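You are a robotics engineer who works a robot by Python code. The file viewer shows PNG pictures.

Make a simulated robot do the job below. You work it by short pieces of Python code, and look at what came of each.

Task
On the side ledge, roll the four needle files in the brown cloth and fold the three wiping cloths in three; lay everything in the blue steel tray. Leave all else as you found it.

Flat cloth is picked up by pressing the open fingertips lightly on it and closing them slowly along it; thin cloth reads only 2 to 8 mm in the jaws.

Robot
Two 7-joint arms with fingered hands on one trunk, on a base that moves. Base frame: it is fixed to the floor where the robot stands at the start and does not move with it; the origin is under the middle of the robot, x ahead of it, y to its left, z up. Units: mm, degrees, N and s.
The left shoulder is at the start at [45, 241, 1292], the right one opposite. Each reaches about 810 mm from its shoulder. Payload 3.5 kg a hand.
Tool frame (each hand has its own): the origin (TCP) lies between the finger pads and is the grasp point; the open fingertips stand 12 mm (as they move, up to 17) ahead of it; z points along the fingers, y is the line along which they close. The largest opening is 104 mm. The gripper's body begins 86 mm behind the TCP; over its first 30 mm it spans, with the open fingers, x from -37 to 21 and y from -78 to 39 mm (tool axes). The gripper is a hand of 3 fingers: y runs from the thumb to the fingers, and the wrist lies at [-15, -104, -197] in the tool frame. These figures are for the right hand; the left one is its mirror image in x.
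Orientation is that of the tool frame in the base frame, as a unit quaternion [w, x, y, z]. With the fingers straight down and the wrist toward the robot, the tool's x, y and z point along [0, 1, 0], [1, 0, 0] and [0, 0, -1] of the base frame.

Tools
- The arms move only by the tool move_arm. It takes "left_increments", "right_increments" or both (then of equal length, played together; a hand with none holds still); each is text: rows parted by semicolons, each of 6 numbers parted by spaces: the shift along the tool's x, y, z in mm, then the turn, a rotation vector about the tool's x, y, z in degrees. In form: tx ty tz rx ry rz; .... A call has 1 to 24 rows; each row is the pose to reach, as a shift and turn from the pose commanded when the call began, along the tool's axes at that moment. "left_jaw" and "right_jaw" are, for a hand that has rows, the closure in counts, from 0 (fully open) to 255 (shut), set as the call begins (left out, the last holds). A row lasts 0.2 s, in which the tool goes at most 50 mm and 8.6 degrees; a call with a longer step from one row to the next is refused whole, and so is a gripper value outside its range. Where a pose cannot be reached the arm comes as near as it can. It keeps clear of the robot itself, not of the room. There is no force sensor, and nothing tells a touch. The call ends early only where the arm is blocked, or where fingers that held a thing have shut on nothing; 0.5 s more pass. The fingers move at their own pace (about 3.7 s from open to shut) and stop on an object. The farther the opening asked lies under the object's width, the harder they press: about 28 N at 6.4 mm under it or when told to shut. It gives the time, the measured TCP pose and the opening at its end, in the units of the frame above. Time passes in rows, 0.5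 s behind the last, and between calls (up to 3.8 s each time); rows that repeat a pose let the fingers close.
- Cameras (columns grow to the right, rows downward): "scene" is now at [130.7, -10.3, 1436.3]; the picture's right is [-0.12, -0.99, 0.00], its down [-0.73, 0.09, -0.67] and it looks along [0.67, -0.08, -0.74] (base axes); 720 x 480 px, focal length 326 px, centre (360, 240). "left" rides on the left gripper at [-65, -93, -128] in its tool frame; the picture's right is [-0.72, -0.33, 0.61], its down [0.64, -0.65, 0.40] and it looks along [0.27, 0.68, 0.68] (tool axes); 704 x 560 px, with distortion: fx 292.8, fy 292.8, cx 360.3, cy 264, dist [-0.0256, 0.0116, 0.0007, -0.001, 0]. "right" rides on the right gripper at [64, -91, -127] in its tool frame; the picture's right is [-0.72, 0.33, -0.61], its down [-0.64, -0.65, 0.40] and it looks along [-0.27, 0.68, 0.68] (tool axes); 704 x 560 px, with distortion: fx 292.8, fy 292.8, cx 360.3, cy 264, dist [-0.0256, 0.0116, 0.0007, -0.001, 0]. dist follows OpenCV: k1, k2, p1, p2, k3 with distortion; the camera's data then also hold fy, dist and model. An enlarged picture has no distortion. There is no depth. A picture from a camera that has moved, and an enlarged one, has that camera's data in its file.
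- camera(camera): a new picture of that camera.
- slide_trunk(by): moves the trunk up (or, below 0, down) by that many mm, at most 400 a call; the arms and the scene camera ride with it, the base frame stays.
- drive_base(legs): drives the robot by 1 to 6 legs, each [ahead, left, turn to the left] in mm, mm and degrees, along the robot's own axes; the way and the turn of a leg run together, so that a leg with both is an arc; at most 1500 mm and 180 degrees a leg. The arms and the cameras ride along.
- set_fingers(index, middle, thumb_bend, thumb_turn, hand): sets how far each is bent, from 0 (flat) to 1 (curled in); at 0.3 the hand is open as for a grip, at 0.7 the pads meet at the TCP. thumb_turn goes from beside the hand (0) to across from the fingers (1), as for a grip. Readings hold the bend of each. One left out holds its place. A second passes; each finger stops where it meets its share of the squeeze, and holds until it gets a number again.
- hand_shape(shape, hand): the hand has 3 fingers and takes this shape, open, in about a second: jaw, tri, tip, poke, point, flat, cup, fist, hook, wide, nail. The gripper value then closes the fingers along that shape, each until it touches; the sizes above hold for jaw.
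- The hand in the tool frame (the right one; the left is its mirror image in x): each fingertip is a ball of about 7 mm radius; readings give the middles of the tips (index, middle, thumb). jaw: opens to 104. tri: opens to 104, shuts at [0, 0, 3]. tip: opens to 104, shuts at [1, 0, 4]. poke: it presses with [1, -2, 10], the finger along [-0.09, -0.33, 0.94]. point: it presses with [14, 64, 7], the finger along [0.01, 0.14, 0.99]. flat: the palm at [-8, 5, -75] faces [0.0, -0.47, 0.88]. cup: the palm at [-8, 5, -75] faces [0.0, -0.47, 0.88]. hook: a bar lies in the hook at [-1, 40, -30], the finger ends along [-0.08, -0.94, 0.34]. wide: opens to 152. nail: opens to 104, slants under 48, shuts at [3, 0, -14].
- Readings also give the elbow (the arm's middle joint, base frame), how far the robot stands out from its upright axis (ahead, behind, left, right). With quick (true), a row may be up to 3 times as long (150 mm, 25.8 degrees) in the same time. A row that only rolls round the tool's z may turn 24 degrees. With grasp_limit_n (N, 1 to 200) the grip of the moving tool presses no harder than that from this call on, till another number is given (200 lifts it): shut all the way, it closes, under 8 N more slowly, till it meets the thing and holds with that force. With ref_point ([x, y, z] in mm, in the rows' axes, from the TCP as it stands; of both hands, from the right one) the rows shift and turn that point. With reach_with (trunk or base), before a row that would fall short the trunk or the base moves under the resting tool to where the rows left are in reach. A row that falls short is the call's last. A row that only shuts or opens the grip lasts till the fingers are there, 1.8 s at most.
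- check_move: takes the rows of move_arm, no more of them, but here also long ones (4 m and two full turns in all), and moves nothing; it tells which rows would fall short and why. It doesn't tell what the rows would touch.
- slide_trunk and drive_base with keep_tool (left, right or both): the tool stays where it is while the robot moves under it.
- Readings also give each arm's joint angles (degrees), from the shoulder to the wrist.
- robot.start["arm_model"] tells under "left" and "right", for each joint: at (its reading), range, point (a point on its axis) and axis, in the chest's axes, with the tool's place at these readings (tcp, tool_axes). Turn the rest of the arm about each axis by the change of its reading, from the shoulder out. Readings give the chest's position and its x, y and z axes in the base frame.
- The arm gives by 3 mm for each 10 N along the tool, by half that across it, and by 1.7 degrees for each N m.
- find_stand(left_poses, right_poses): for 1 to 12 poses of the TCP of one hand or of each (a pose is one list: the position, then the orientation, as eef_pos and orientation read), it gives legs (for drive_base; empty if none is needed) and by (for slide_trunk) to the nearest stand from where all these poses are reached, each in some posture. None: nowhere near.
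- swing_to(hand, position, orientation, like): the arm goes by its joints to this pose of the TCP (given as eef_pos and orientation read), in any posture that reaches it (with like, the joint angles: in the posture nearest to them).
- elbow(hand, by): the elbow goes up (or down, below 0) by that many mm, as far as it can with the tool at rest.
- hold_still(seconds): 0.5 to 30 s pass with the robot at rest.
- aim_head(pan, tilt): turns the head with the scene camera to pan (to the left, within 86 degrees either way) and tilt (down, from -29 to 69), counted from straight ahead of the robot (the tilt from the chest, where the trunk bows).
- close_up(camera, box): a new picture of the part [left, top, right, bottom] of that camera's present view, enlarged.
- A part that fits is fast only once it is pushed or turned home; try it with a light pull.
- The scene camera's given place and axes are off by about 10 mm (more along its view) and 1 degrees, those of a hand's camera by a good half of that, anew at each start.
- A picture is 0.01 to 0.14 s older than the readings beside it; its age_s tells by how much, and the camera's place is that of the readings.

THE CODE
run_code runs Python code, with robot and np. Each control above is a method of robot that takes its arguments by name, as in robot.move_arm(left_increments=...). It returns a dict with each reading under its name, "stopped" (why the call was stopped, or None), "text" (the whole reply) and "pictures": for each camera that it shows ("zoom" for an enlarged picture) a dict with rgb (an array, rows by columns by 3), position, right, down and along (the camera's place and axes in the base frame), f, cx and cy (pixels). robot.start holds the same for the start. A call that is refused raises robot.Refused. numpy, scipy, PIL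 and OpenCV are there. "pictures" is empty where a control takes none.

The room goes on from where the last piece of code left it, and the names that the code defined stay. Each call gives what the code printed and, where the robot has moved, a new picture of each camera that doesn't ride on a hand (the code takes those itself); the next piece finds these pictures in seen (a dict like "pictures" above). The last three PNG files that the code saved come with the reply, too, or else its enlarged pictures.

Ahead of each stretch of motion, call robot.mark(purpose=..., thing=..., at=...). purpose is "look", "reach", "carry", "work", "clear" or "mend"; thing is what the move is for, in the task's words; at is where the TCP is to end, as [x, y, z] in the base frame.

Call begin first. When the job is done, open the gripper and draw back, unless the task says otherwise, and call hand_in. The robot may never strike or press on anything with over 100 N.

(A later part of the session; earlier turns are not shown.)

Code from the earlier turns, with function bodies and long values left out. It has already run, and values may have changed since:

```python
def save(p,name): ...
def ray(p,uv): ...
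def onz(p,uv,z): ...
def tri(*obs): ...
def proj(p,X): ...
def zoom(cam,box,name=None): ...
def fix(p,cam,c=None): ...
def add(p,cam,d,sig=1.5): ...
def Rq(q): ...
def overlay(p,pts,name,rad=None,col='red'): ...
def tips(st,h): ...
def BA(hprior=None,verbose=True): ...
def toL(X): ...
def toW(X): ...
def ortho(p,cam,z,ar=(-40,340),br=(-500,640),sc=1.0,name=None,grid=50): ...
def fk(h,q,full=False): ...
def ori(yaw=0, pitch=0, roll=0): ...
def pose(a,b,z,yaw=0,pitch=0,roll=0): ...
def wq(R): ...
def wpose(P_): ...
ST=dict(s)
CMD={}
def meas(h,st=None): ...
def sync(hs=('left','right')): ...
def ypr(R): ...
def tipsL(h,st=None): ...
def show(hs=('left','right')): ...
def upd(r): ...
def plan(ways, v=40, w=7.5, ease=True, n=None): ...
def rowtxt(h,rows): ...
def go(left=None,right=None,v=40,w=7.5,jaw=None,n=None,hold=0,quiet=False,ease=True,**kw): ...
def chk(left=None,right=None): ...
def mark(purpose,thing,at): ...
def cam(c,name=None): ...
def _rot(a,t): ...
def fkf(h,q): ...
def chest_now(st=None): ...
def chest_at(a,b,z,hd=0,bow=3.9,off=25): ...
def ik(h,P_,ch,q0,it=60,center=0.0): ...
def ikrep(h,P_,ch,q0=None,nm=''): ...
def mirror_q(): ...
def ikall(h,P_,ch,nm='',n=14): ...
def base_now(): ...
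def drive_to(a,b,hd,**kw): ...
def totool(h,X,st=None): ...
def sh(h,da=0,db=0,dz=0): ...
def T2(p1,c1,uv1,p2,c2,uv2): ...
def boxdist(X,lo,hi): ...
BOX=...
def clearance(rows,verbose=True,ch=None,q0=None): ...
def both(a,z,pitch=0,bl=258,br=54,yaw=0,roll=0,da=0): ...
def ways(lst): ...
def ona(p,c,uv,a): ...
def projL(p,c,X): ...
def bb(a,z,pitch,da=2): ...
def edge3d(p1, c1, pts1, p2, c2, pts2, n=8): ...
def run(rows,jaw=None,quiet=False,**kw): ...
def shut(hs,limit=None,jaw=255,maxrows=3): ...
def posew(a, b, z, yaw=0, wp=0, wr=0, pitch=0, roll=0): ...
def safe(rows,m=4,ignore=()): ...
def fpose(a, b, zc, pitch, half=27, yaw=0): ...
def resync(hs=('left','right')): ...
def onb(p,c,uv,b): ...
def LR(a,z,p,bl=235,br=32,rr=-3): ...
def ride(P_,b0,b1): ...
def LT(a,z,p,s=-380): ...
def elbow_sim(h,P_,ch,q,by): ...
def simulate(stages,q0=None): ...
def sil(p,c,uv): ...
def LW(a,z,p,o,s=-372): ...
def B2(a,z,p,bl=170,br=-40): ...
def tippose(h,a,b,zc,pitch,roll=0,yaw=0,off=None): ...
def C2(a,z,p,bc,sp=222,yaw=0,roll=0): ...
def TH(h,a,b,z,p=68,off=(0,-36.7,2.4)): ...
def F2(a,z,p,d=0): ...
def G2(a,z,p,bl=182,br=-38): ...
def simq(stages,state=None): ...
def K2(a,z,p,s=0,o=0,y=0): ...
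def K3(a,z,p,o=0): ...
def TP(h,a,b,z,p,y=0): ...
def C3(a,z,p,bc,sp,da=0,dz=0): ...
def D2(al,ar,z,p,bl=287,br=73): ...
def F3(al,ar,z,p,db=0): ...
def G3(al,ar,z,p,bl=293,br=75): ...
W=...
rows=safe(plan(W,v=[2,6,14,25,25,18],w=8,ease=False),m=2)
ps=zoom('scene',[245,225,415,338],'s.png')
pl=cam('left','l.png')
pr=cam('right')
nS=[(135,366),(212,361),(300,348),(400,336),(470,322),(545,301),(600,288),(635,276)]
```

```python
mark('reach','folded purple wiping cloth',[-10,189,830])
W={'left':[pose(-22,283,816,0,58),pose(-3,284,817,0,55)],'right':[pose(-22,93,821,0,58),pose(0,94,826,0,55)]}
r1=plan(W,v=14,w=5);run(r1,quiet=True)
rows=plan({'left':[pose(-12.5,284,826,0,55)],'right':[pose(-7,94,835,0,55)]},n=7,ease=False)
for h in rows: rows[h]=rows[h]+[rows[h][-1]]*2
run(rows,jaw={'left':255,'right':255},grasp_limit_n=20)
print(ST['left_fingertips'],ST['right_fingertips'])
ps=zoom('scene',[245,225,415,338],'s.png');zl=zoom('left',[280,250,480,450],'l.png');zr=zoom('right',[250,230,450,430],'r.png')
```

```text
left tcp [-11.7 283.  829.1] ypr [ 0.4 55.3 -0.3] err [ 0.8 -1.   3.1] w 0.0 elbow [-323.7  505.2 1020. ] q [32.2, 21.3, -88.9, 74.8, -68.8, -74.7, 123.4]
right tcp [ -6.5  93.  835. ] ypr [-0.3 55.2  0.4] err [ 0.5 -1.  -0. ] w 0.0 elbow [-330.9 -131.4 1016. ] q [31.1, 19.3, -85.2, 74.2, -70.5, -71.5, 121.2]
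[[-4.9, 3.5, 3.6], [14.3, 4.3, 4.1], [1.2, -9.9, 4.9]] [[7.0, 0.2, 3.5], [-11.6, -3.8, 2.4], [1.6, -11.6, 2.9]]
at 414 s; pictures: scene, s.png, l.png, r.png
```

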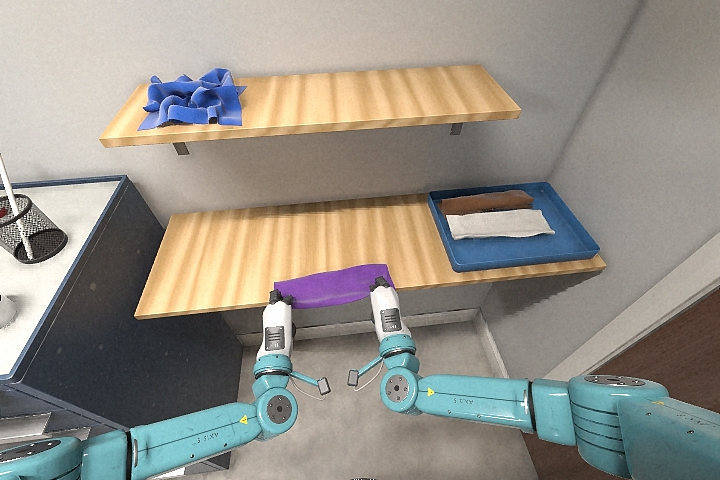

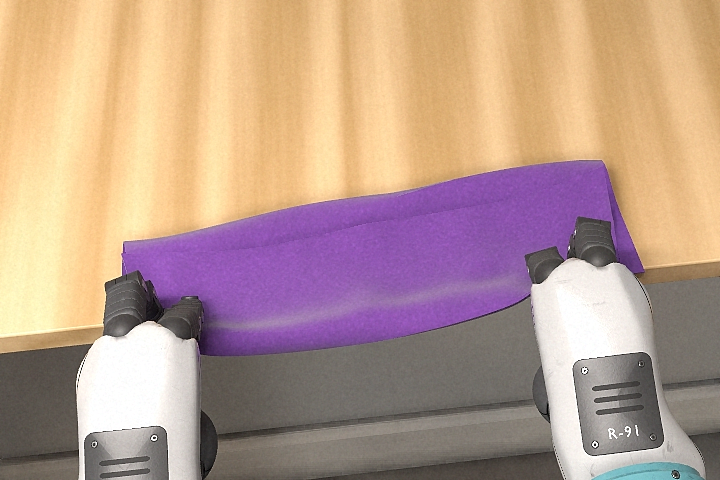

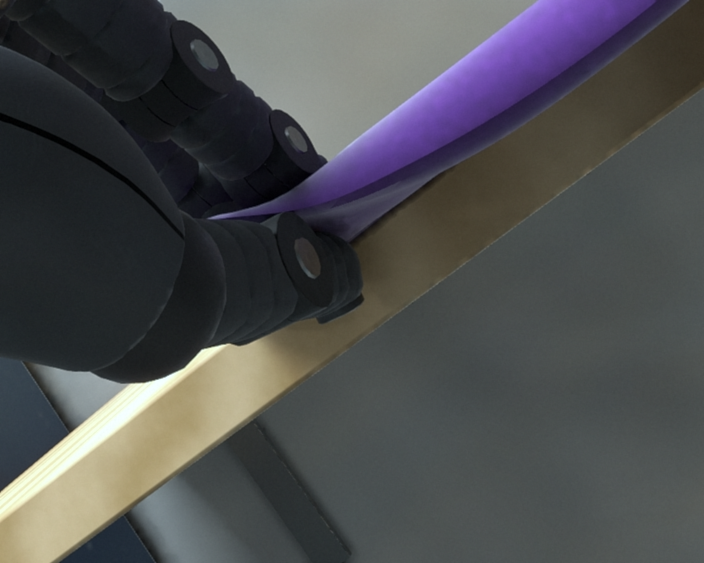

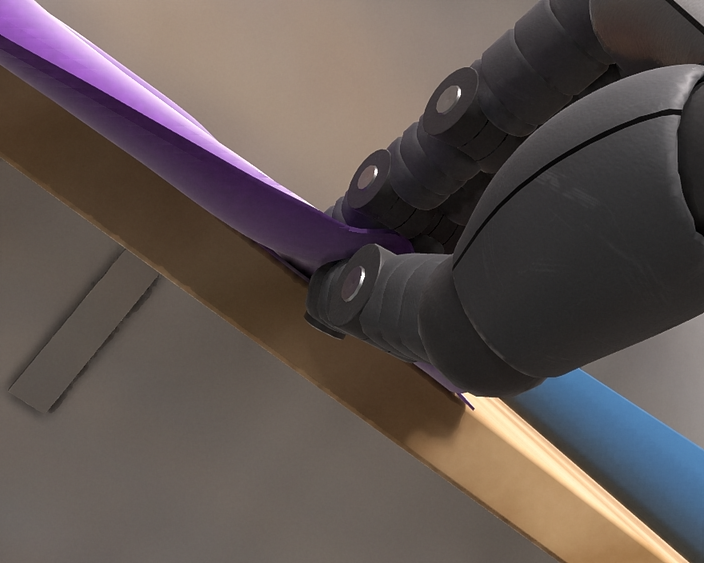

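```python
mark('carry','folded purple wiping cloth, to the blue steel tray',[96,-247,842])
W={'left':[pose(-12,284,838,0,55),pose(3,284,878,0,55),pose(15,284,945,0,52)],'right':[pose(-7,94,843,0,55),pose(3,94,882,0,55),pose(15,94,949,0,52)]}
run(safe(plan(W,v=[7,18,24],w=5),m=0,ignore=('ledge',)))
print(ST['left_fingertips'],ST['right_fingertips'])
ps=zoom('scene',[235,195,435,328],'s.png');pl=cam('left','l.png');pr=cam('right','r.png')
def K4(a,z,p,s=0,da=3,dz=3,y=-12): return pose(a+da,-150+s,z-dz,y,p),pose(a-da,-340+s,z+dz,y,p)
for stand in [(-415,68,-25),(-440,72,-25),(-450,75,-26),(-460,65,-24)]:
  for eb in (0,-30):
    M,_=simq(([('elbow','right',eb)] if eb else [])+[('drive',stand),('go',ways([K4(125,940,40,10),K4(147,912,34),K4(128,885,28),K4(97,842,14),K4(92,845,28),K4(78,865,20),K4(75,915,24,15)]))]);print(stand,eb,M)
```

```text
left ikerr 0.0 {'ledge': (41, 'knuckle', 0)} q [ 40.  31. -82. 102. -52. -73. 101.] elbow [-300.  552. 1057.] j6min -75 j4max 102
right ikerr 0.0 {} q [ 37.  28. -78. 101. -53. -71.  97.] elbow [-310. -174. 1045.] j6min -72 j4max 101
left tcp [ 15.3 284.2 944.7] ypr [-0.1 52.2  0.4] err [ 0.3  0.2 -0.3] w 0.0 elbow [-298.9  551.8 1056. ] q [39.6, 30.7, -82.4, 102.0, -52.7, -73.7, 100.6]
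right tcp [ 15.3  93.7 949. ] ypr [-0.2 52.1  0.2] err [ 0.3 -0.3 -0. ] w 0.0 elbow [-304.4 -175.7 1049. ] q [38.6, 27.9, -80.3, 101.3, -52.9, -72.4, 98.1]
[[-6.3, 3.3, 4.3], [12.7, 1.0, 3.9], [0.2, -8.7, 4.0]] [[8.0, -1.2, 2.5], [-7.9, -3.3, 2.7], [0.6, -13.4, 3.2]]
(-415, 68, -25) 0 {'err': 0, 'side': -24, 'tray': 10, 'shelf': 108, 'cab': 254, 'j2': 3, 'j4': 67, 'j6r': -28}
(-415, 68, -25) -30 {'err': 0, 'side': -15, 'tray': 10, 'shelf': 108, 'cab': 254, 'j2': 3, 'j4': 67, 'j6r': -26}
(-440, 72, -25) 0 {'err': 0, 'side': -10, 'tray': 9, 'shelf': 108, 'cab': 250, 'j2': 1, 'j4': 56, 'j6r': -23}
(-440, 72, -25) -30 {'err': 0, 'side': -4, 'tray': 9, 'shelf': 108, 'cab': 250, 'j2': 1, 'j4': 56, 'j6r': -22}
(-450, 75, -26) 0 {'err': 0, 'side': 1, 'tray': 10, 'shelf': 108, 'cab': 253, 'j2': 2, 'j4': 50, 'j6r': -19}
(-450, 75, -26) -30 {'err': 0, 'side': 5, 'tray': 10, 'shelf': 108, 'cab': 253, 'j2': 2, 'j4': 50, 'j6r': -19}
(-460, 65, -24) 0 {'err': 0, 'side': -7, 'tray': 10, 'shelf': 108, 'cab': 251, 'j2': 1, 'j4': 51, 'j6r': -21}
(-460, 65, -24) -30 {'err': 0, 'side': -2, 'tray': 10, 'shelf': 108, 'cab': 251, 'j2': 1, 'j4': 51, 'j6r': -20}
at 416 s; pictures: scene, s.png, l.png, r.png
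```

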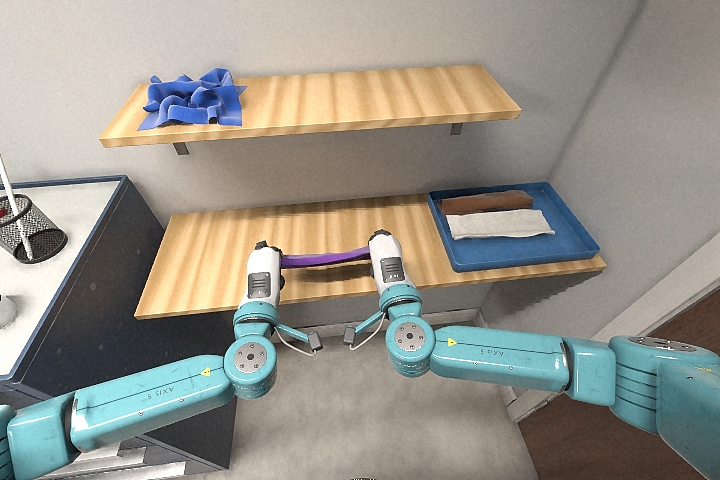

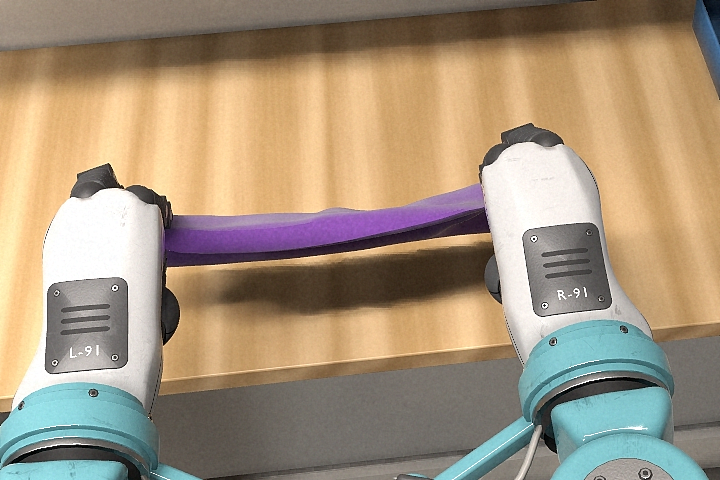

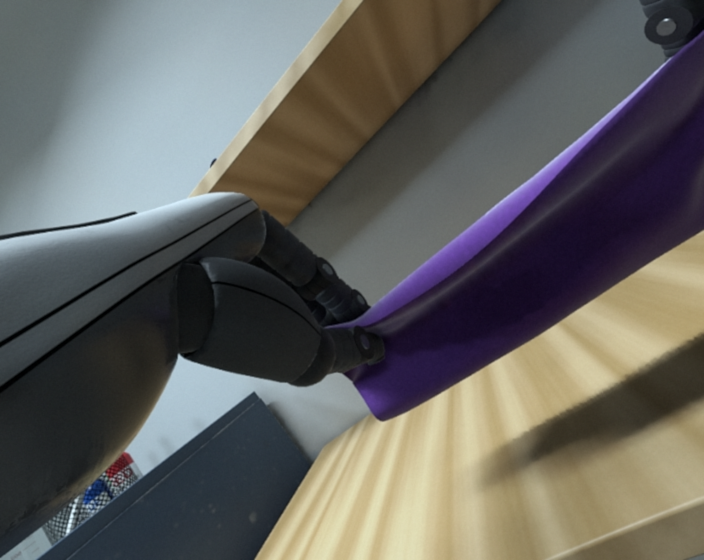

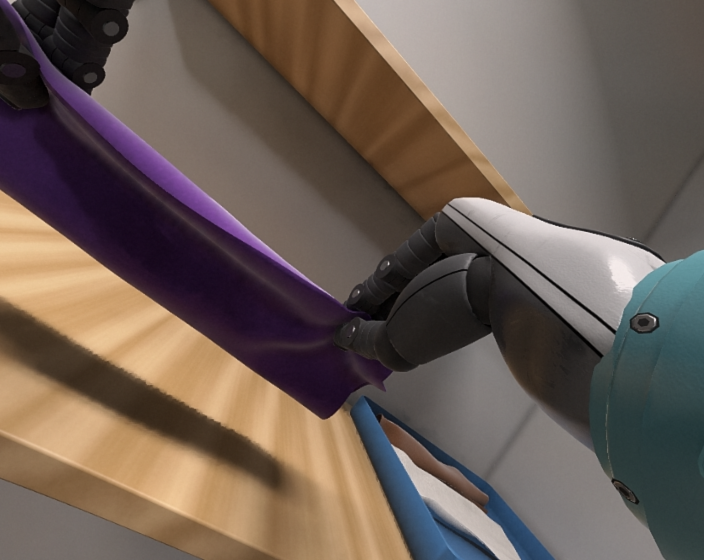

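```python
for stand in [(-440,72,-25),(-450,75,-26),(-440,85,-28),(-455,80,-25)]:
  for eb in (-55,-64):
    M,_=simq(([('elbow','right',eb)] if eb else [])+[('drive',stand),('go',ways([K4(125,940,40,10),K4(147,912,34),K4(128,885,28),K4(97,842,14),K4(92,845,28),K4(78,865,20),K4(75,915,24,20)]))]);print(stand,eb,M)
```

```text
(-440, 72, -25) -55 {'err': 0, 'side': 7, 'tray': 9, 'shelf': 108, 'cab': 250, 'j2': 1, 'j4': 56, 'j6r': -21}
(-440, 72, -25) -64 {'err': 0, 'side': 12, 'tray': 9, 'shelf': 108, 'cab': 250, 'j2': 1, 'j4': 56, 'j6r': -20}
(-450, 75, -26) -55 {'err': 0, 'side': 15, 'tray': 10, 'shelf': 109, 'cab': 253, 'j2': 2, 'j4': 50, 'j6r': -18}
(-450, 75, -26) -64 {'err': 0, 'side': 20, 'tray': 10, 'shelf': 109, 'cab': 253, 'j2': 2, 'j4': 50, 'j6r': -18}
(-440, 85, -28) -55 {'err': 0, 'side': 21, 'tray': 10, 'shelf': 109, 'cab': 255, 'j2': 3, 'j4': 49, 'j6r': -16}
(-440, 85, -28) -64 {'err': 0, 'side': 26, 'tray': 10, 'shelf': 109, 'cab': 255, 'j2': 3, 'j4': 49, 'j6r': -16}
(-455, 80, -25) -55 {'err': 0, 'side': 17, 'tray': 10, 'shelf': 107, 'cab': 242, 'j2': -1, 'j4': 49, 'j6r': -17}
(-455, 80, -25) -64 {'err': 0, 'side': 21, 'tray': 10, 'shelf': 107, 'cab': 242, 'j2': -1, 'j4': 49, 'j6r': -16}
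at 416 s; pictures: none, as the robot has not moved
```

```python
r=upd(robot.elbow(hand='right',by=-62));print(r['stopped']);show()
drive_to(-450,82,-26.6)
W=ways([K4(120,940,40,12),K4(147,915,34)])
run(safe(plan(W,v=26,w=5),m=8))
ps=zoom('scene',[290,160,470,280],'s.png');pl=cam('left','l.png');pr=cam('right','r.png')
M,_=simq([('go',ways([K4(128,885,28),K4(97,842,14),K4(92,845,28),K4(78,865,20),K4(75,915,24,20)]))]);print(M)
```

```text
None
left tcp [ 15.  284.2 944.7] ypr [-0.2 51.9  0.4] err [-0.   0.2 -0.3] w 0.0 elbow [-298.9  551.8 1056. ] q [39.7, 30.8, -82.3, 102.4, -52.1, -73.7, 100.1]
right tcp [ 15.8  93.8 949. ] ypr [-0.2 52.1  0.2] err [ 0.8 -0.2 -0. ] w 0.0 elbow [-393.3 -127.4  991. ] q [14.9, 17.3, -48.8, 101.2, -65.4, -49.8, 83.0]
base [-451.5   85.6  -26.6]
left tcp [ 65.8 -57.9 944.3] ypr [-26.3  51.7  -0.2] err [0. 0. 0.] w 0.0 elbow [ -97.2  322.4 1056. ] q [39.6, 31.1, -82.3, 102.5, -52.1, -73.2, 100.7]
right tcp [ -17.4 -229.   948.9] ypr [-26.4  52.2   0.1] err [0. 0. 0.] w 0.0 elbow [-482.1 -247.4  991. ] q [15.0, 17.4, -49.0, 101.1, -65.5, -49.9, 83.3]
left ikerr 0.0 {} q [ 51.   4. -71.  64. -28. -68.  91.] elbow [-100.  173. 1075.] j6min -77 j4max 101
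right ikerr 0.0 {} q [ 56.  14. -62.  48. -13. -15.  69.] elbow [-320. -304. 1103.] j6min -48 j4max 99
left tcp [ 150.  -150.4  912.7] ypr [-11.9  34.3   0.1] err [ 0.  -0.4  0.7] w 0.0 elbow [ -99.9  172.  1074. ] q [50.7, 4.3, -70.6, 63.8, -28.0, -68.5, 91.0]
right tcp [ 143.7 -338.8  918. ] ypr [-12.   34.    0.1] err [-0.3  1.2 -0. ] w 0.0 elbow [-320.7 -305.  1102. ] q [56.0, 14.0, -61.9, 48.7, -12.6, -15.4, 68.2]
{'err': 0, 'side': 23, 'tray': 10, 'shelf': 127, 'cab': 365, 'j2': 1, 'j4': 46, 'j6r': -17}
at 422 s; pictures: scene, s.png, l.png, r.png
```

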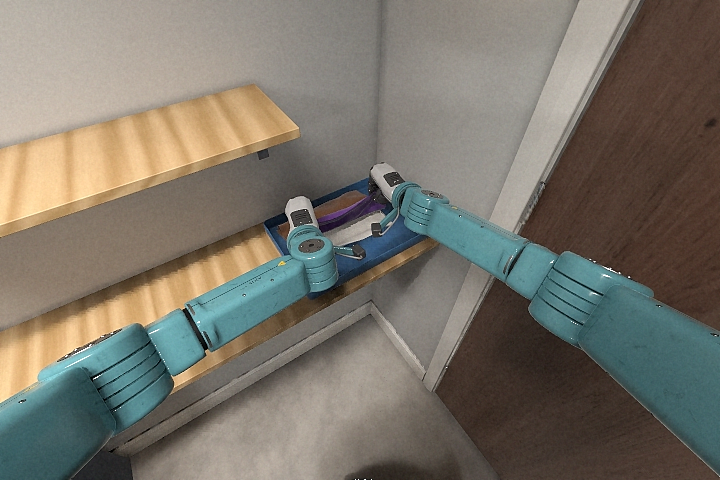

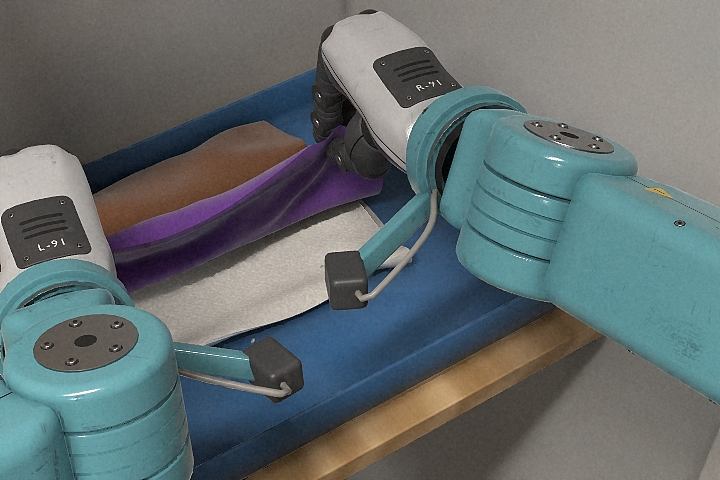

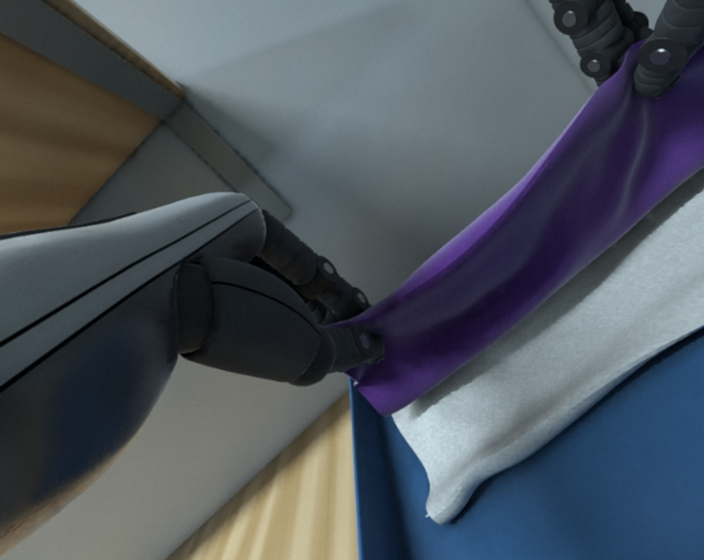

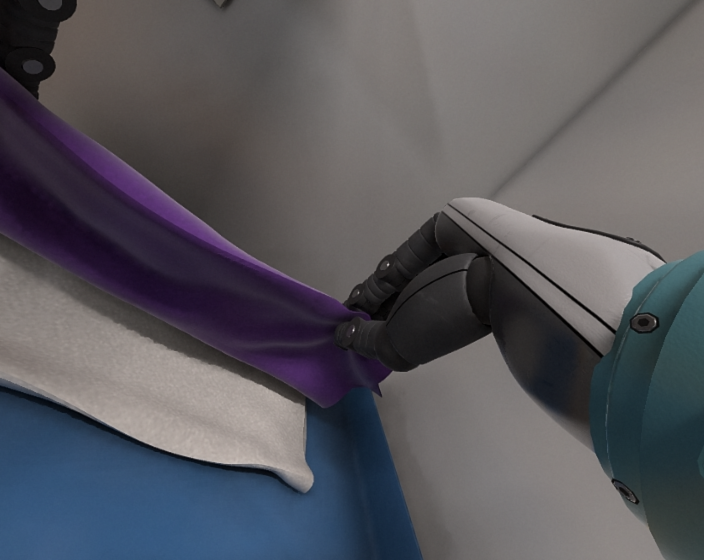

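```python
print(edge3d(pl,'left',[(440,381),(500,336),(560,288),(620,240),(690,178)],pr,'right',[(0,232),(60,269),(130,304),(200,338),(270,371),(325,407)]).round(1))
bS=[(130,292),(200,264),(260,238),(320,212),(380,192)]
print(edge3d(pl,'left',[(500,336),(560,288),(620,240),(690,178)],ps,'scene',bS).round(1))
for z in (835,845,855): print(z,[toL(onz(fix(pr,'right'),uv,z)).round(0) for uv in [(0,232),(200,338),(325,407)]],[toL(onz(fix(pl,'left'),uv,z)).round(0) for uv in [(385,416),(560,288),(690,178)]],[toL(onz(fix(ps,'scene'),uv,z)).round(0) for uv in bS[::2]])
print('white near',[toL(onz(fix(pr,'right'),uv,826)).round(0) for uv in [(0,383),(100,422),(200,461),(305,492)]],toL(onz(fix(pl,'left'),(440,524),826)).round(0))
```

```text
[[ 225.2 -150.   800.3    3.4]
 [ 142.3 -203.8  859.3    0. ]
 [ 160.9 -251.8  842.2    0. ]
 [ 221.  -337.5  791.6    0.1]
 [ 166.7 -354.8  834.1    0. ]]
[[ 147.6 -204.5  855.6    0.2]
 [ 148.5 -246.6  851.6    0.3]
 [ 151.6 -290.4  846.3    0.1]
 [ 145.7 -333.6  850.8    0.2]]
835 [array([ 177., -169.,  835.]), array([ 169., -280.,  835.]), array([ 159., -388.,  835.])] [array([ 195., -106.,  835.]), array([ 170., -256.,  835.]), array([ 165., -354.,  835.])] [array([ 166., -201.,  835.]), array([ 161., -293.,  835.]), array([ 154., -382.,  835.])]
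845 [array([ 165., -174.,  845.]), array([ 157., -277.,  845.]), array([ 148., -377.,  845.])] [array([ 180., -112.,  845.]), array([ 157., -250.,  845.]), array([ 153., -341.,  845.])] [array([ 157., -197.,  845.]), array([ 153., -288.,  845.]), array([ 145., -376.,  845.])]
855 [array([ 152., -179.,  855.]), array([ 146., -274.,  855.]), array([ 137., -367.,  855.])] [array([ 165., -119.,  855.]), array([ 144., -245.,  855.]), array([ 140., -328.,  855.])] [array([ 149., -194.,  855.]), array([ 144., -283.,  855.]), array([ 137., -369.,  855.])]
white near [array([ 111., -219.,  826.]), array([ 106., -256.,  826.]), array([ 101., -304.,  826.]), array([ 100., -371.,  826.])] [ 114. -118.  826.]
at 422 s; pictures: none, as the robot has not moved
```

```python
W=ways([K4(153,898,34,0,1,2),K4(141,885,32,0,2,1),K4(120,866,28,0,3,1),K4(100,849,24,0,3,0),K4(92,847,30,0,3,0)])
rows=safe(plan(W,v=[12,12,14,12,6],w=4),m=5);run(rows)
ps=zoom('scene',[260,165,440,285],'s.png');pl=cam('left','l.png');pr=cam('right','r.png')
```

```text
left ikerr 0.0 {'tray': (21, 'knuckle', 9)} q [ 44.   1. -73.  61. -31. -69.  96.] elbow [-130.  167. 1051.] j6min -69 j4max 62
right ikerr 0.0 {'tray': (21, 'knuckle', 9)} q [ 47.  18. -59.  53. -20. -15.  71.] elbow [-359. -307. 1069.] j6min -18 j4max 53
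left tcp [  95.3 -150.4  847.6] ypr [-12.2  30.1   0.1] err [ 0.3 -0.4  0.6] w 0.0 elbow [-132.5  166.6 1050. ] q [43.8, 0.7, -72.2, 60.2, -31.6, -68.6, 95.3]
right tcp [  89.1 -339.3  847.2] ypr [-12.1  30.1   0.2] err [0.1 0.7 0.2] w 0.0 elbow [-358.5 -309.2 1071. ] q [47.1, 17.9, -60.4, 52.9, -21.0, -14.9, 74.2]
at 425 s; pictures: scene, s.png, l.png, r.png
```

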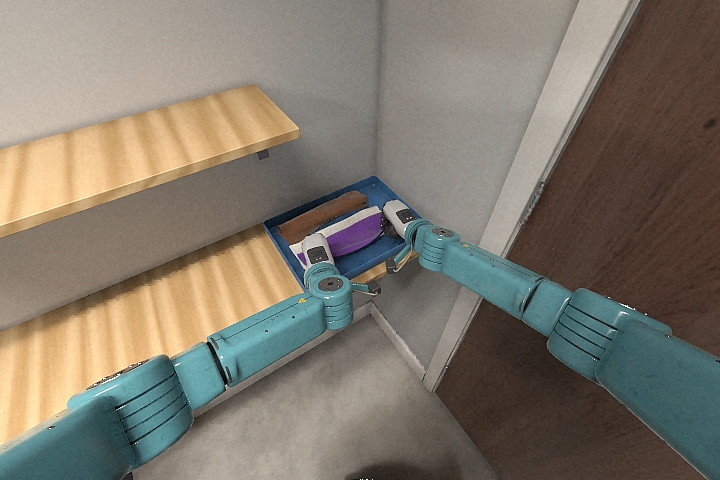

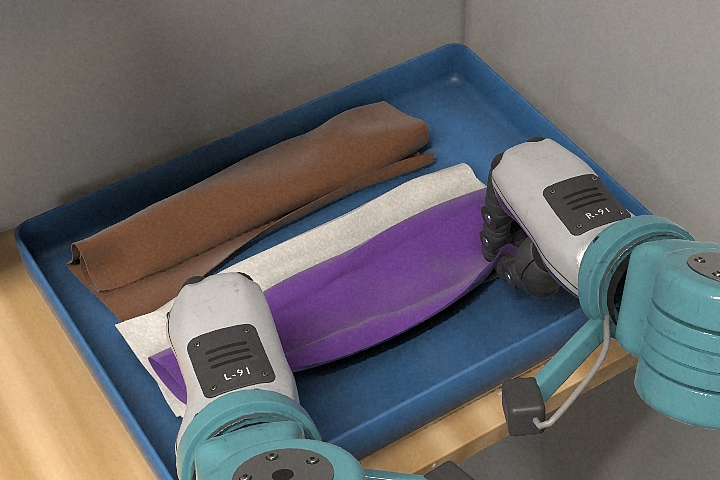

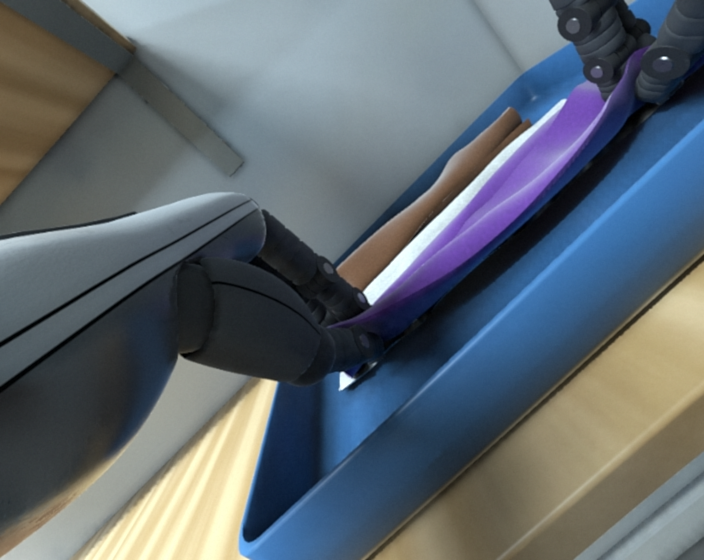

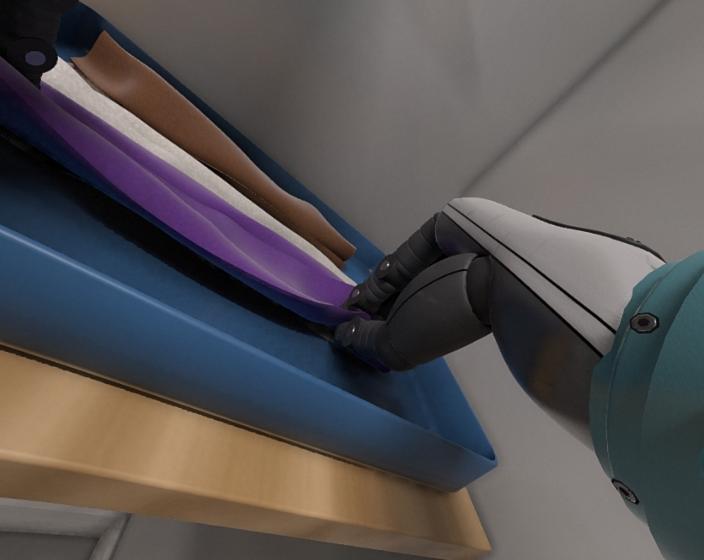

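```python
ortho(ps,'scene',830,(10,290),(-440,-70),2.0,'o.png',20)
```

```text
at 425 s; pictures: o.png
```

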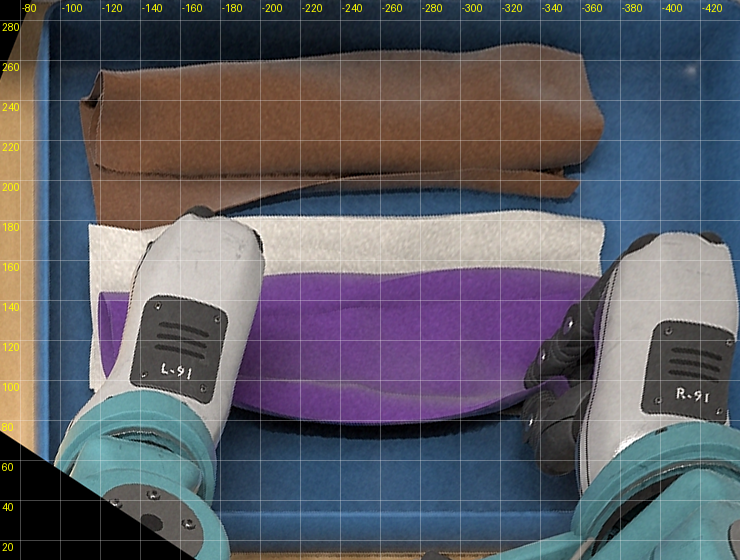

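```python
mark('clear','folded purple wiping cloth in the blue steel tray',[75,-225,915])
W=ways([K4(91,849,27,0,3,0),K4(87,851,22,0,3,0),K4(80,866,20,0,3,0),K4(75,918,24,22,3,0,-14)])
rows=safe(plan(W,v=[1.0,2.2,6,20],w=4,ease=False),m=5);run(rows,jaw={'left':150,'right':150})
ps=zoom('scene',[260,165,440,285],'s.png');pl=cam('left','l.png');pr=cam('right','r.png')
```

```text
left ikerr 0.0 {'tray': (22, 'knuckle', 0)} q [ 45.  10. -67.  86. -19. -80.  79.] elbow [-105.  209. 1055.] j6min -80 j4max 86
right ikerr 0.0 {'side': (25, 'elbow', 9), 'tray': (22, 'knuckle', 0)} q [ 60.  29. -78.  77.   5. -37.  69.] elbow [-363. -365. 1124.] j6min -37 j4max 77
left tcp [  78.2 -127.9  918.2] ypr [-13.9  24.1  -0.3] err [0.2 0.1 0.2] w 44.5 elbow [-101.9  209.  1058. ] q [45.7, 10.5, -68.4, 86.3, -18.1, -80.7, 80.5]
right tcp [  71.3 -317.7  918.2] ypr [-13.8  23.7  -0.2] err [-0.7  0.3  0.2] w 42.6 elbow [-364.7 -363.9 1121. ] q [58.8, 28.8, -75.9, 77.6, 5.7, -37.6, 67.1]
at 427 s; pictures: scene, s.png, l.png, r.png
```

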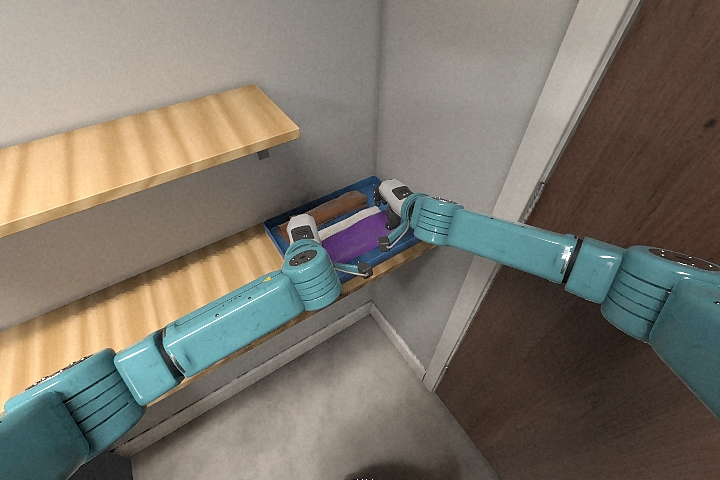

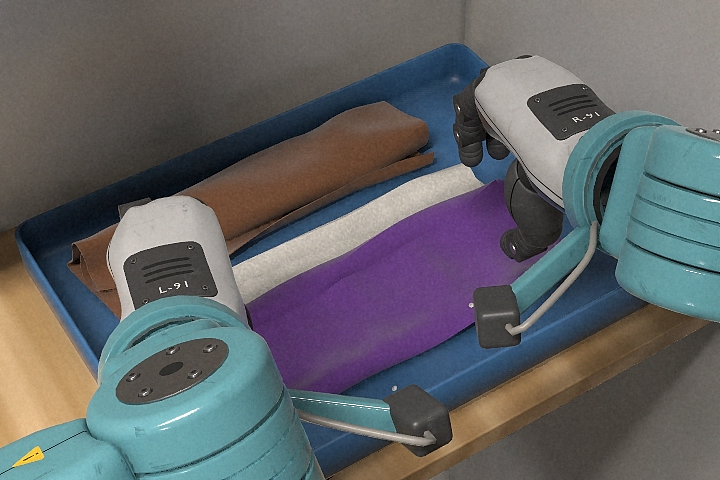

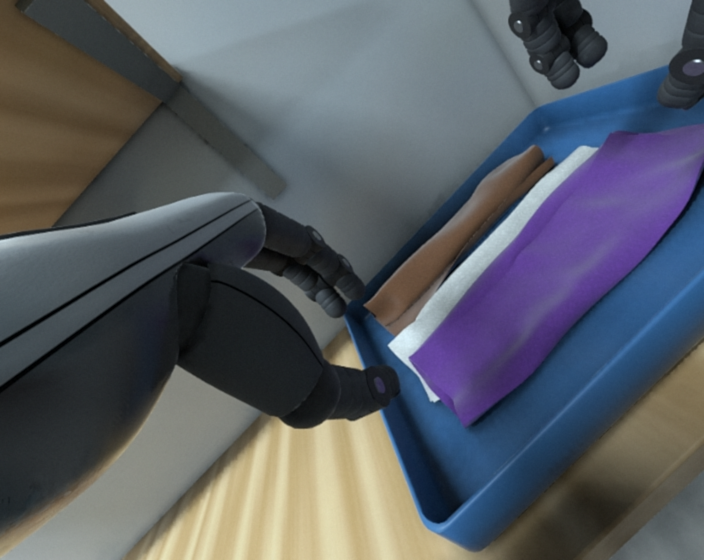

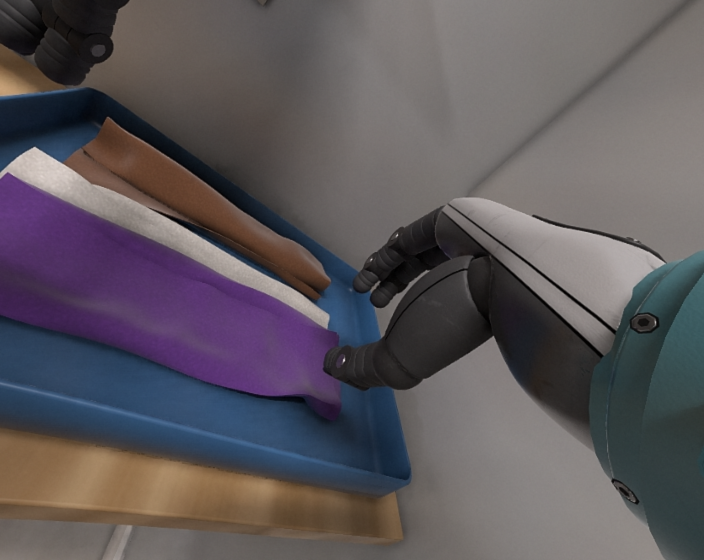

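```python
ortho(pl,'left',830,(10,290),(-440,-70),2.0,'o.png',20)
mark('reach','blue wiping cloth on the shelf',[125,382,1170])
drive_to(-509,240,0.3)
bB=zoom('scene',[160,55,300,148],'bB.png')
p0=cam('scene');ortho(p0,'scene',1160,(90,320),(260,540),2.6,'o2.png',20)
```

```text
base [-506.7  233.2    0.6]
left tcp [ 57.8 286.7 918.3] ypr [13.4 23.9 -0.1] err [0. 0. 0.] w 44.5 elbow [-255.5  503.2 1058. ] q [45.8, 10.3, -68.4, 86.3, -18.0, -80.9, 80.3]
right tcp [139.3 116.3 918. ] ypr [13.7 24.1 -0.2] err [0. 0. 0.] w 42.6 elbow [-227.5 -125.6 1120. ] q [58.4, 28.7, -75.6, 77.6, 4.8, -37.3, 67.5]
at 429 s; pictures: scene, o.png, bB.png, o2.png
```

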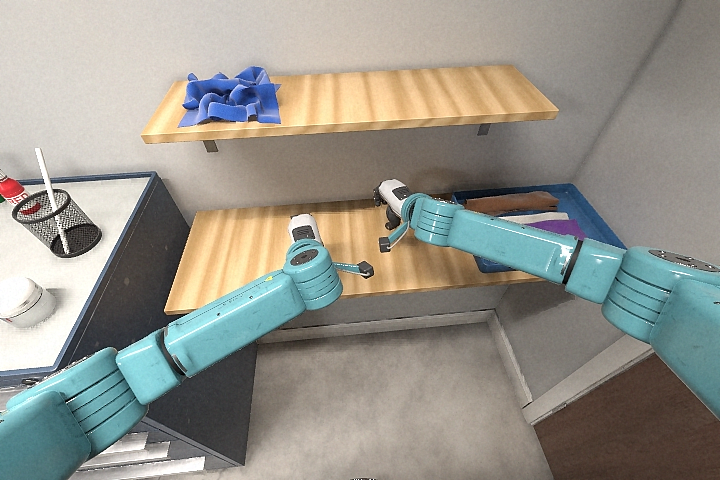

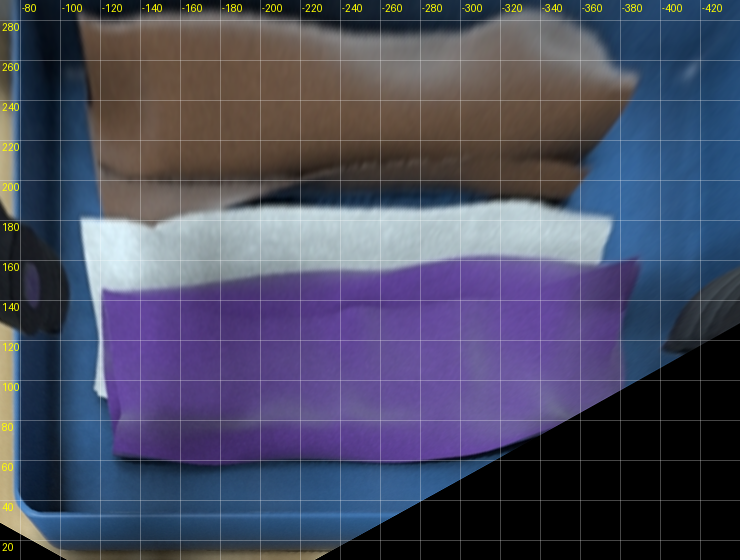

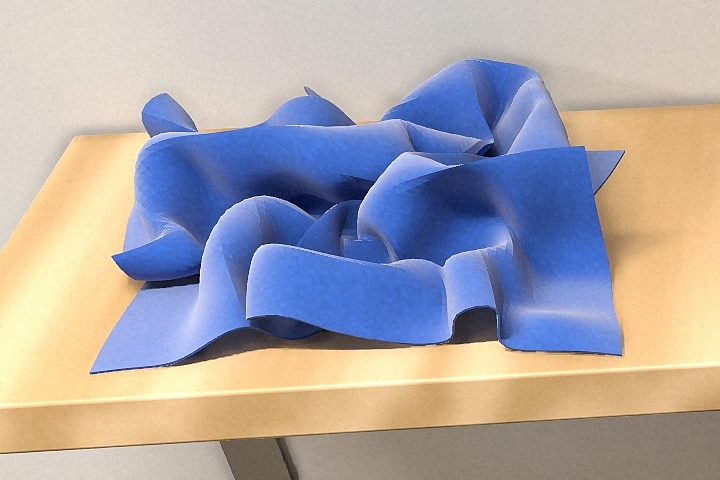

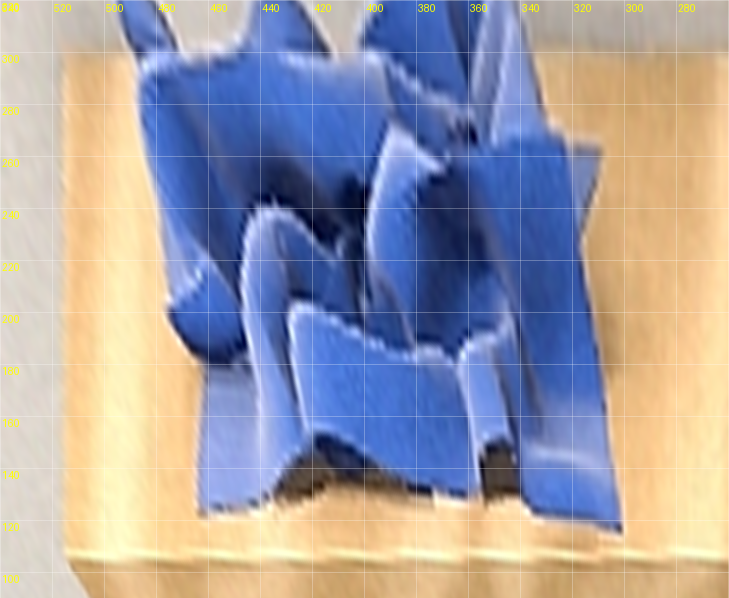

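```python
f0=fix(p0,'scene')
for n,uv,z in [('cup',(76,240),962),('jar',(35,305),962),('cabcorner',(52,372),962),('cabback',(157,172),962)]: print(n,toL(onz(f0,uv,z)).round(0))
print('rod top',ona(p0,'scene',(38,149),60).round(0),ona(p0,'scene',(38,149),120).round(0))
BOX['things']=([-110,660,960],[300,1300,1130])
W={'left':[pose(35,340,985,5,30),pose(25,420,1110,-6,38),pose(38,450,1195,-12,38),TP('left',145,448,1200,35,-12),TP('left',150,448,1165,35,-12),TP('left',111,462,1165,55,-12),pose(99,460,1165,0,55),pose(38,440,1235,0,42),pose(25,400,1300,52*0,52),pose(2,380,1335,0,56),pose(-12,350,1210,0,38),pose(-26,345,1100,0,22)],
   'right':[pose(70,150,985,12,30),pose(30,230,1110,12,38),pose(38,290,1195,12,38),TP('right',140,320,1200,35,12),TP('right',145,320,1165,35,12),TP('right',111,272,1165,55,12),pose(99,274,1165,0,55),pose(38,240,1235,0,42),pose(25,190,1300,0,52),pose(2,168,1335,0,56),pose(-12,136,1210,0,38),pose(-26,130,1100,0,22)]}
rows=plan(W,v=35);o=clearance(rows);print({h:o[h][0] for h in o})
def camgap(rows):
    return min(np.linalg.norm((l[0]+l[1].apply([-65,-93,-128]))-(r[0]+r[1].apply([64,-91,-127]))) for l,r in zip(rows['left'],rows['right']))
print(camgap(rows))
```

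```text
cup [ 85. 725. 962.]
jar [-57. 725. 962.]
cabcorner [-174.  641.  962.]
cabback [288. 635. 962.]
rod top [  60.  632. 1173.] [ 120.  688. 1138.]
left ikerr 0.0 {'shelf': (15, 'knuckle', 14)} q [  54.   29.  -55.  131.    8. -101.   61.] elbow [-244.  602. 1112.] j6min -103 j4max 137
right ikerr 0.0 {'shelf': (15, 'knuckle', 14)} q [  51.   26.  -52.  132.    5. -103.   58.] elbow [-242. -119. 1097.] j6min -107 j4max 135
{'left': {'shelf': (15, 'knuckle', 14), 'ledge': (138, 'knuckle', 0), 'wall': (164, 'knuckle', 13), 'side': (642, 'cam', 0), 'cab': (81, 'elbow', 2), 'tray': (321, 'cam', 0), 'frame': (627, 'cam', 0), 'things': (57, 'elbow', 27)}, 'right': {'shelf': (15, 'knuckle', 14), 'ledge': (138, 'knuckle', 0), 'wall': (150, 'knuckle', 0), 'side': (241, 'elbow', 2), 'cab': (331, 'cam', 17), 'tray': (207, 'palm', 0), 'frame': (228, 'elbow', 2), 'things': (302, 'cam', 13)}}
56.34684286574688
at 429 s; pictures: none, as the robot has not moved
```

```python
Y=14
W={'left':[pose(35,340,985,5,30),pose(25,420,1110,-6,38),pose(38,452,1195,-Y,38),TP('left',140,449,1205,35,-Y),TP('left',150,448,1180,35,-Y)],
   'right':[pose(70,150,985,12,30),pose(30,230,1110,12,38),pose(38,288,1195,Y,38),TP('right',135,319,1205,35,Y),TP('right',145,320,1180,35,Y)]}
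rows=safe(plan(W,v=[42,42,40,28,14],w=7),m=8);print(camgap(rows))
run(rows,jaw={'left':113,'right':113})
print(ST['left_fingertips'],ST['right_fingertips'],tipsL('left'),tipsL('right'))
zl=zoom('left',[260,180,500,400],'l.png');zr=zoom('right',[230,180,470,400],'r.png');ps=zoom('scene',[160,55,300,148],'s.png')
```

```text
left ikerr 0.0 {'shelf': (35, 'knuckle', 14)} q [ 67.  51. -56. 106.  31. -47.  47.] elbow [-274.  696. 1196.] j6min -81 j4max 131
right ikerr 0.0 {'shelf': (35, 'knuckle', 14)} q [ 74.   4. -66.  87.   5. -71.  61.] elbow [-170.    1. 1183.] j6min -86 j4max 117
69.62274796652027
left tcp [ 117.7  454.1 1163. ] ypr [-14.1  35.1   0. ] err [-0.6  0.6  0. ] w 55.4 elbow [-275.   696.6 1194. ] q [66.3, 51.2, -55.3, 106.3, 30.9, -47.1, 46.0]
right tcp [ 113.6  313.8 1162.9] ypr [13.8 35.1  0.1] err [ 0.1 -0.2 -0.1] w 56.0 elbow [-170.2    1.4 1181. ] q [73.7, 3.9, -66.1, 86.7, 4.8, -70.6, 61.0]
[[-5.9, 36.0, 2.9], [11.3, 36.4, 4.1], [-0.3, -36.3, 2.7]] [[5.7, 35.8, 3.7], [-10.6, 35.5, 3.7], [-0.6, -36.5, 2.9]] [[ 146.5  440.8 1181.3]
 [ 151.7  457.3 1180.6]
 [  90.4  460.6 1139.9]] [[ 142.7  326.8 1180.5]
 [ 146.4  310.9 1180.3]
 [  86.3  306.5 1139.5]]
at 433 s; pictures: scene, l.png, r.png, s.png
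```

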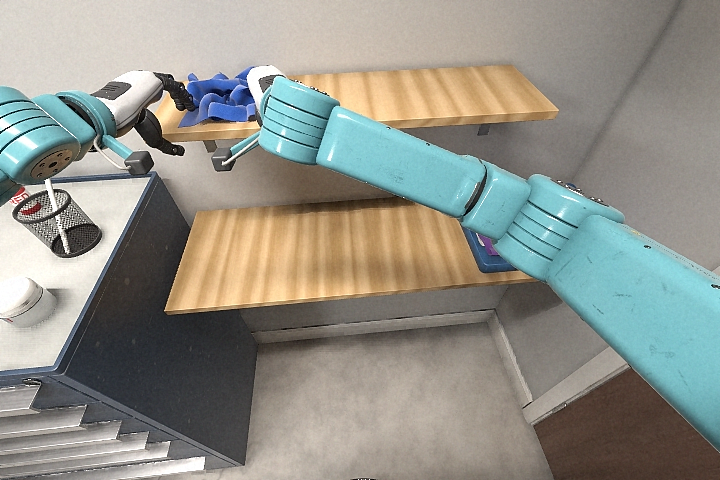

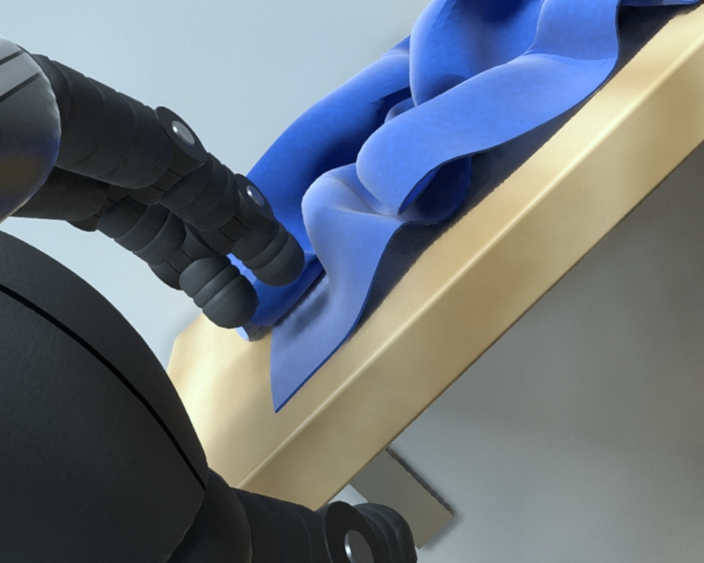

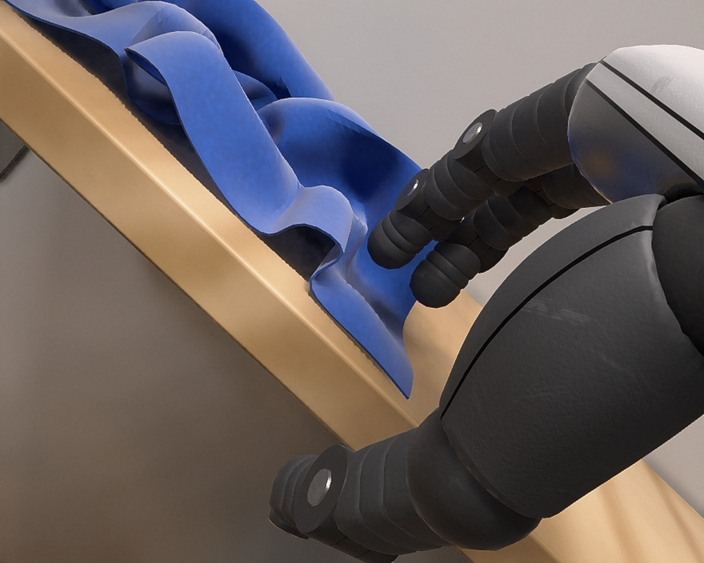

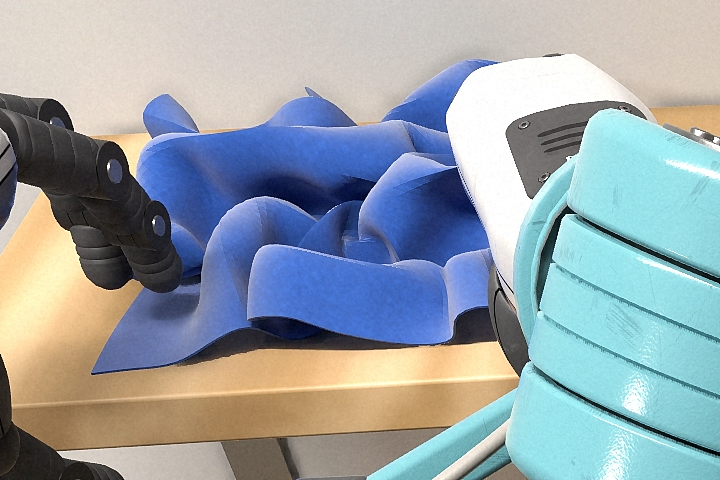

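```python
print(T2(zl,'left',(277,412),bB,'scene',(91,373)),T2(zr,'right',(408,399),bB,'scene',(622,354)))
print([toL(onz(fix(zl,'left'),uv,1160.5)).round(1) for uv in [(277,412),(271,370),(272,330),(350,335)]])
print([toL(onz(fix(zr,'right'),uv,1160.5)).round(1) for uv in [(408,399),(412,365),(404,330),(313,292)]])
print('shelf edge',toL(onz(fix(zl,'left'),(400,345),1159)),toL(onz(fix(zr,'right'),(300,325),1159)))
```

```text
(array([ 118.1,  461.1, 1162.1]), np.float64(0.4333513289236871)) (array([ 114.2,  300.1, 1160.8]), np.float64(0.6666614660653166))
[array([ 123.9,  462.8, 1160.5]), array([ 151.8,  462.9, 1160.5]), array([ 182.4,  460.5, 1160.5]), array([ 127.4,  439.4, 1160.5])]
[array([ 117. ,  299.8, 1160.5]), array([ 141.2,  300. , 1160.5]), array([ 163.1,  304.9, 1160.5]), array([ 127.2,  334.8, 1160.5])]
shelf edge [ 105.7  431.6 1159. ] [ 106.5  332.5 1159. ]
at 433 s; pictures: none, as the robot has not moved
```

```python
W={'left':[TP('left',149,448,1165,35,-Y)],'right':[TP('right',144,318,1165,35,Y)]}
run(plan(W,v=8,w=5),quiet=False);print(tipsL('left'),tipsL('right'))
zc={h:tipsL(h)[:2,2].mean() for h in CMD}
if min(zc.values())>1166.2:
    W={'left':[TP('left',130,454,zc['left']-1.8,45,-Y),TP('left',108,462,zc['left']-1.8,55,-Y)],'right':[TP('right',127,296,zc['right']-1.8,45,Y),TP('right',108,272,zc['right']-1.8,55,Y)]}
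    rows=plan(W,v=9,w=4);print(camgap(rows));run(safe(rows,m=0));print(tipsL('left'),tipsL('right'))
zl=zoom('left',[260,180,500,400],'l.png');zr=zoom('right',[230,180,470,400],'r.png');ps=zoom('scene',[160,55,330,168],'s.png')
```

```text
left tcp [ 117.2  454.  1149.4] ypr [-14.1  35.3   0.1] err [-0.1  0.5  1.4] w 56.0 elbow [-278.   696.1 1187. ] q [64.1, 51.1, -55.2, 106.2, 28.6, -45.7, 47.0]
right tcp [ 111.7  312.1 1149.7] ypr [13.8 35.4  0.2] err [-0.8  0.1  1.7] w 57.1 elbow [-173.7   -2.2 1172. ] q [71.9, 4.6, -66.7, 87.3, 3.1, -69.7, 61.8]
[[ 145.9  440.7 1167.8]
 [ 152.   457.  1167. ]
 [  90.   460.6 1126.2]] [[ 142.1  325.5 1167.8]
 [ 144.8  309.3 1168.2]
 [  84.6  304.8 1126.2]]
93.95679804369163
left ikerr 0.0 {'shelf': (17, 'knuckle', 2)} q [ 35.  53. -38. 115. -12. -31.  69.] elbow [-345.  704. 1120.] j6min -44 j4max 115
right ikerr 0.0 {'shelf': (18, 'knuckle', 1)} q [ 60.  16. -72. 103. -27. -64.  76.] elbow [-208.  -64. 1118.] j6min -69 j4max 103
left tcp [  83.1  465.9 1139.7] ypr [-14.5  55.    0.4] err [-0.8  0.3  1. ] w 56.8 elbow [-344.6  706.5 1124. ] q [36.1, 53.3, -38.7, 115.6, -12.1, -31.0, 69.9]
right tcp [  83.7  267.9 1139.9] ypr [14.  55.3  0.1] err [-0.3  0.1  0.7] w 58.2 elbow [-207.1  -64.5 1117. ] q [60.0, 16.6, -71.6, 103.3, -27.2, -64.3, 76.6]
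[[ 104.   454.2 1165.7]
 [ 110.2  470.8 1167.4]
 [  65.   470.6 1107.8]] [[ 104.6  279.5 1167.1]
 [ 109.1  262.4 1167.3]
 [  66.   262.9 1108.2]]
at 436 s; pictures: scene, l.png, r.png, s.png
```

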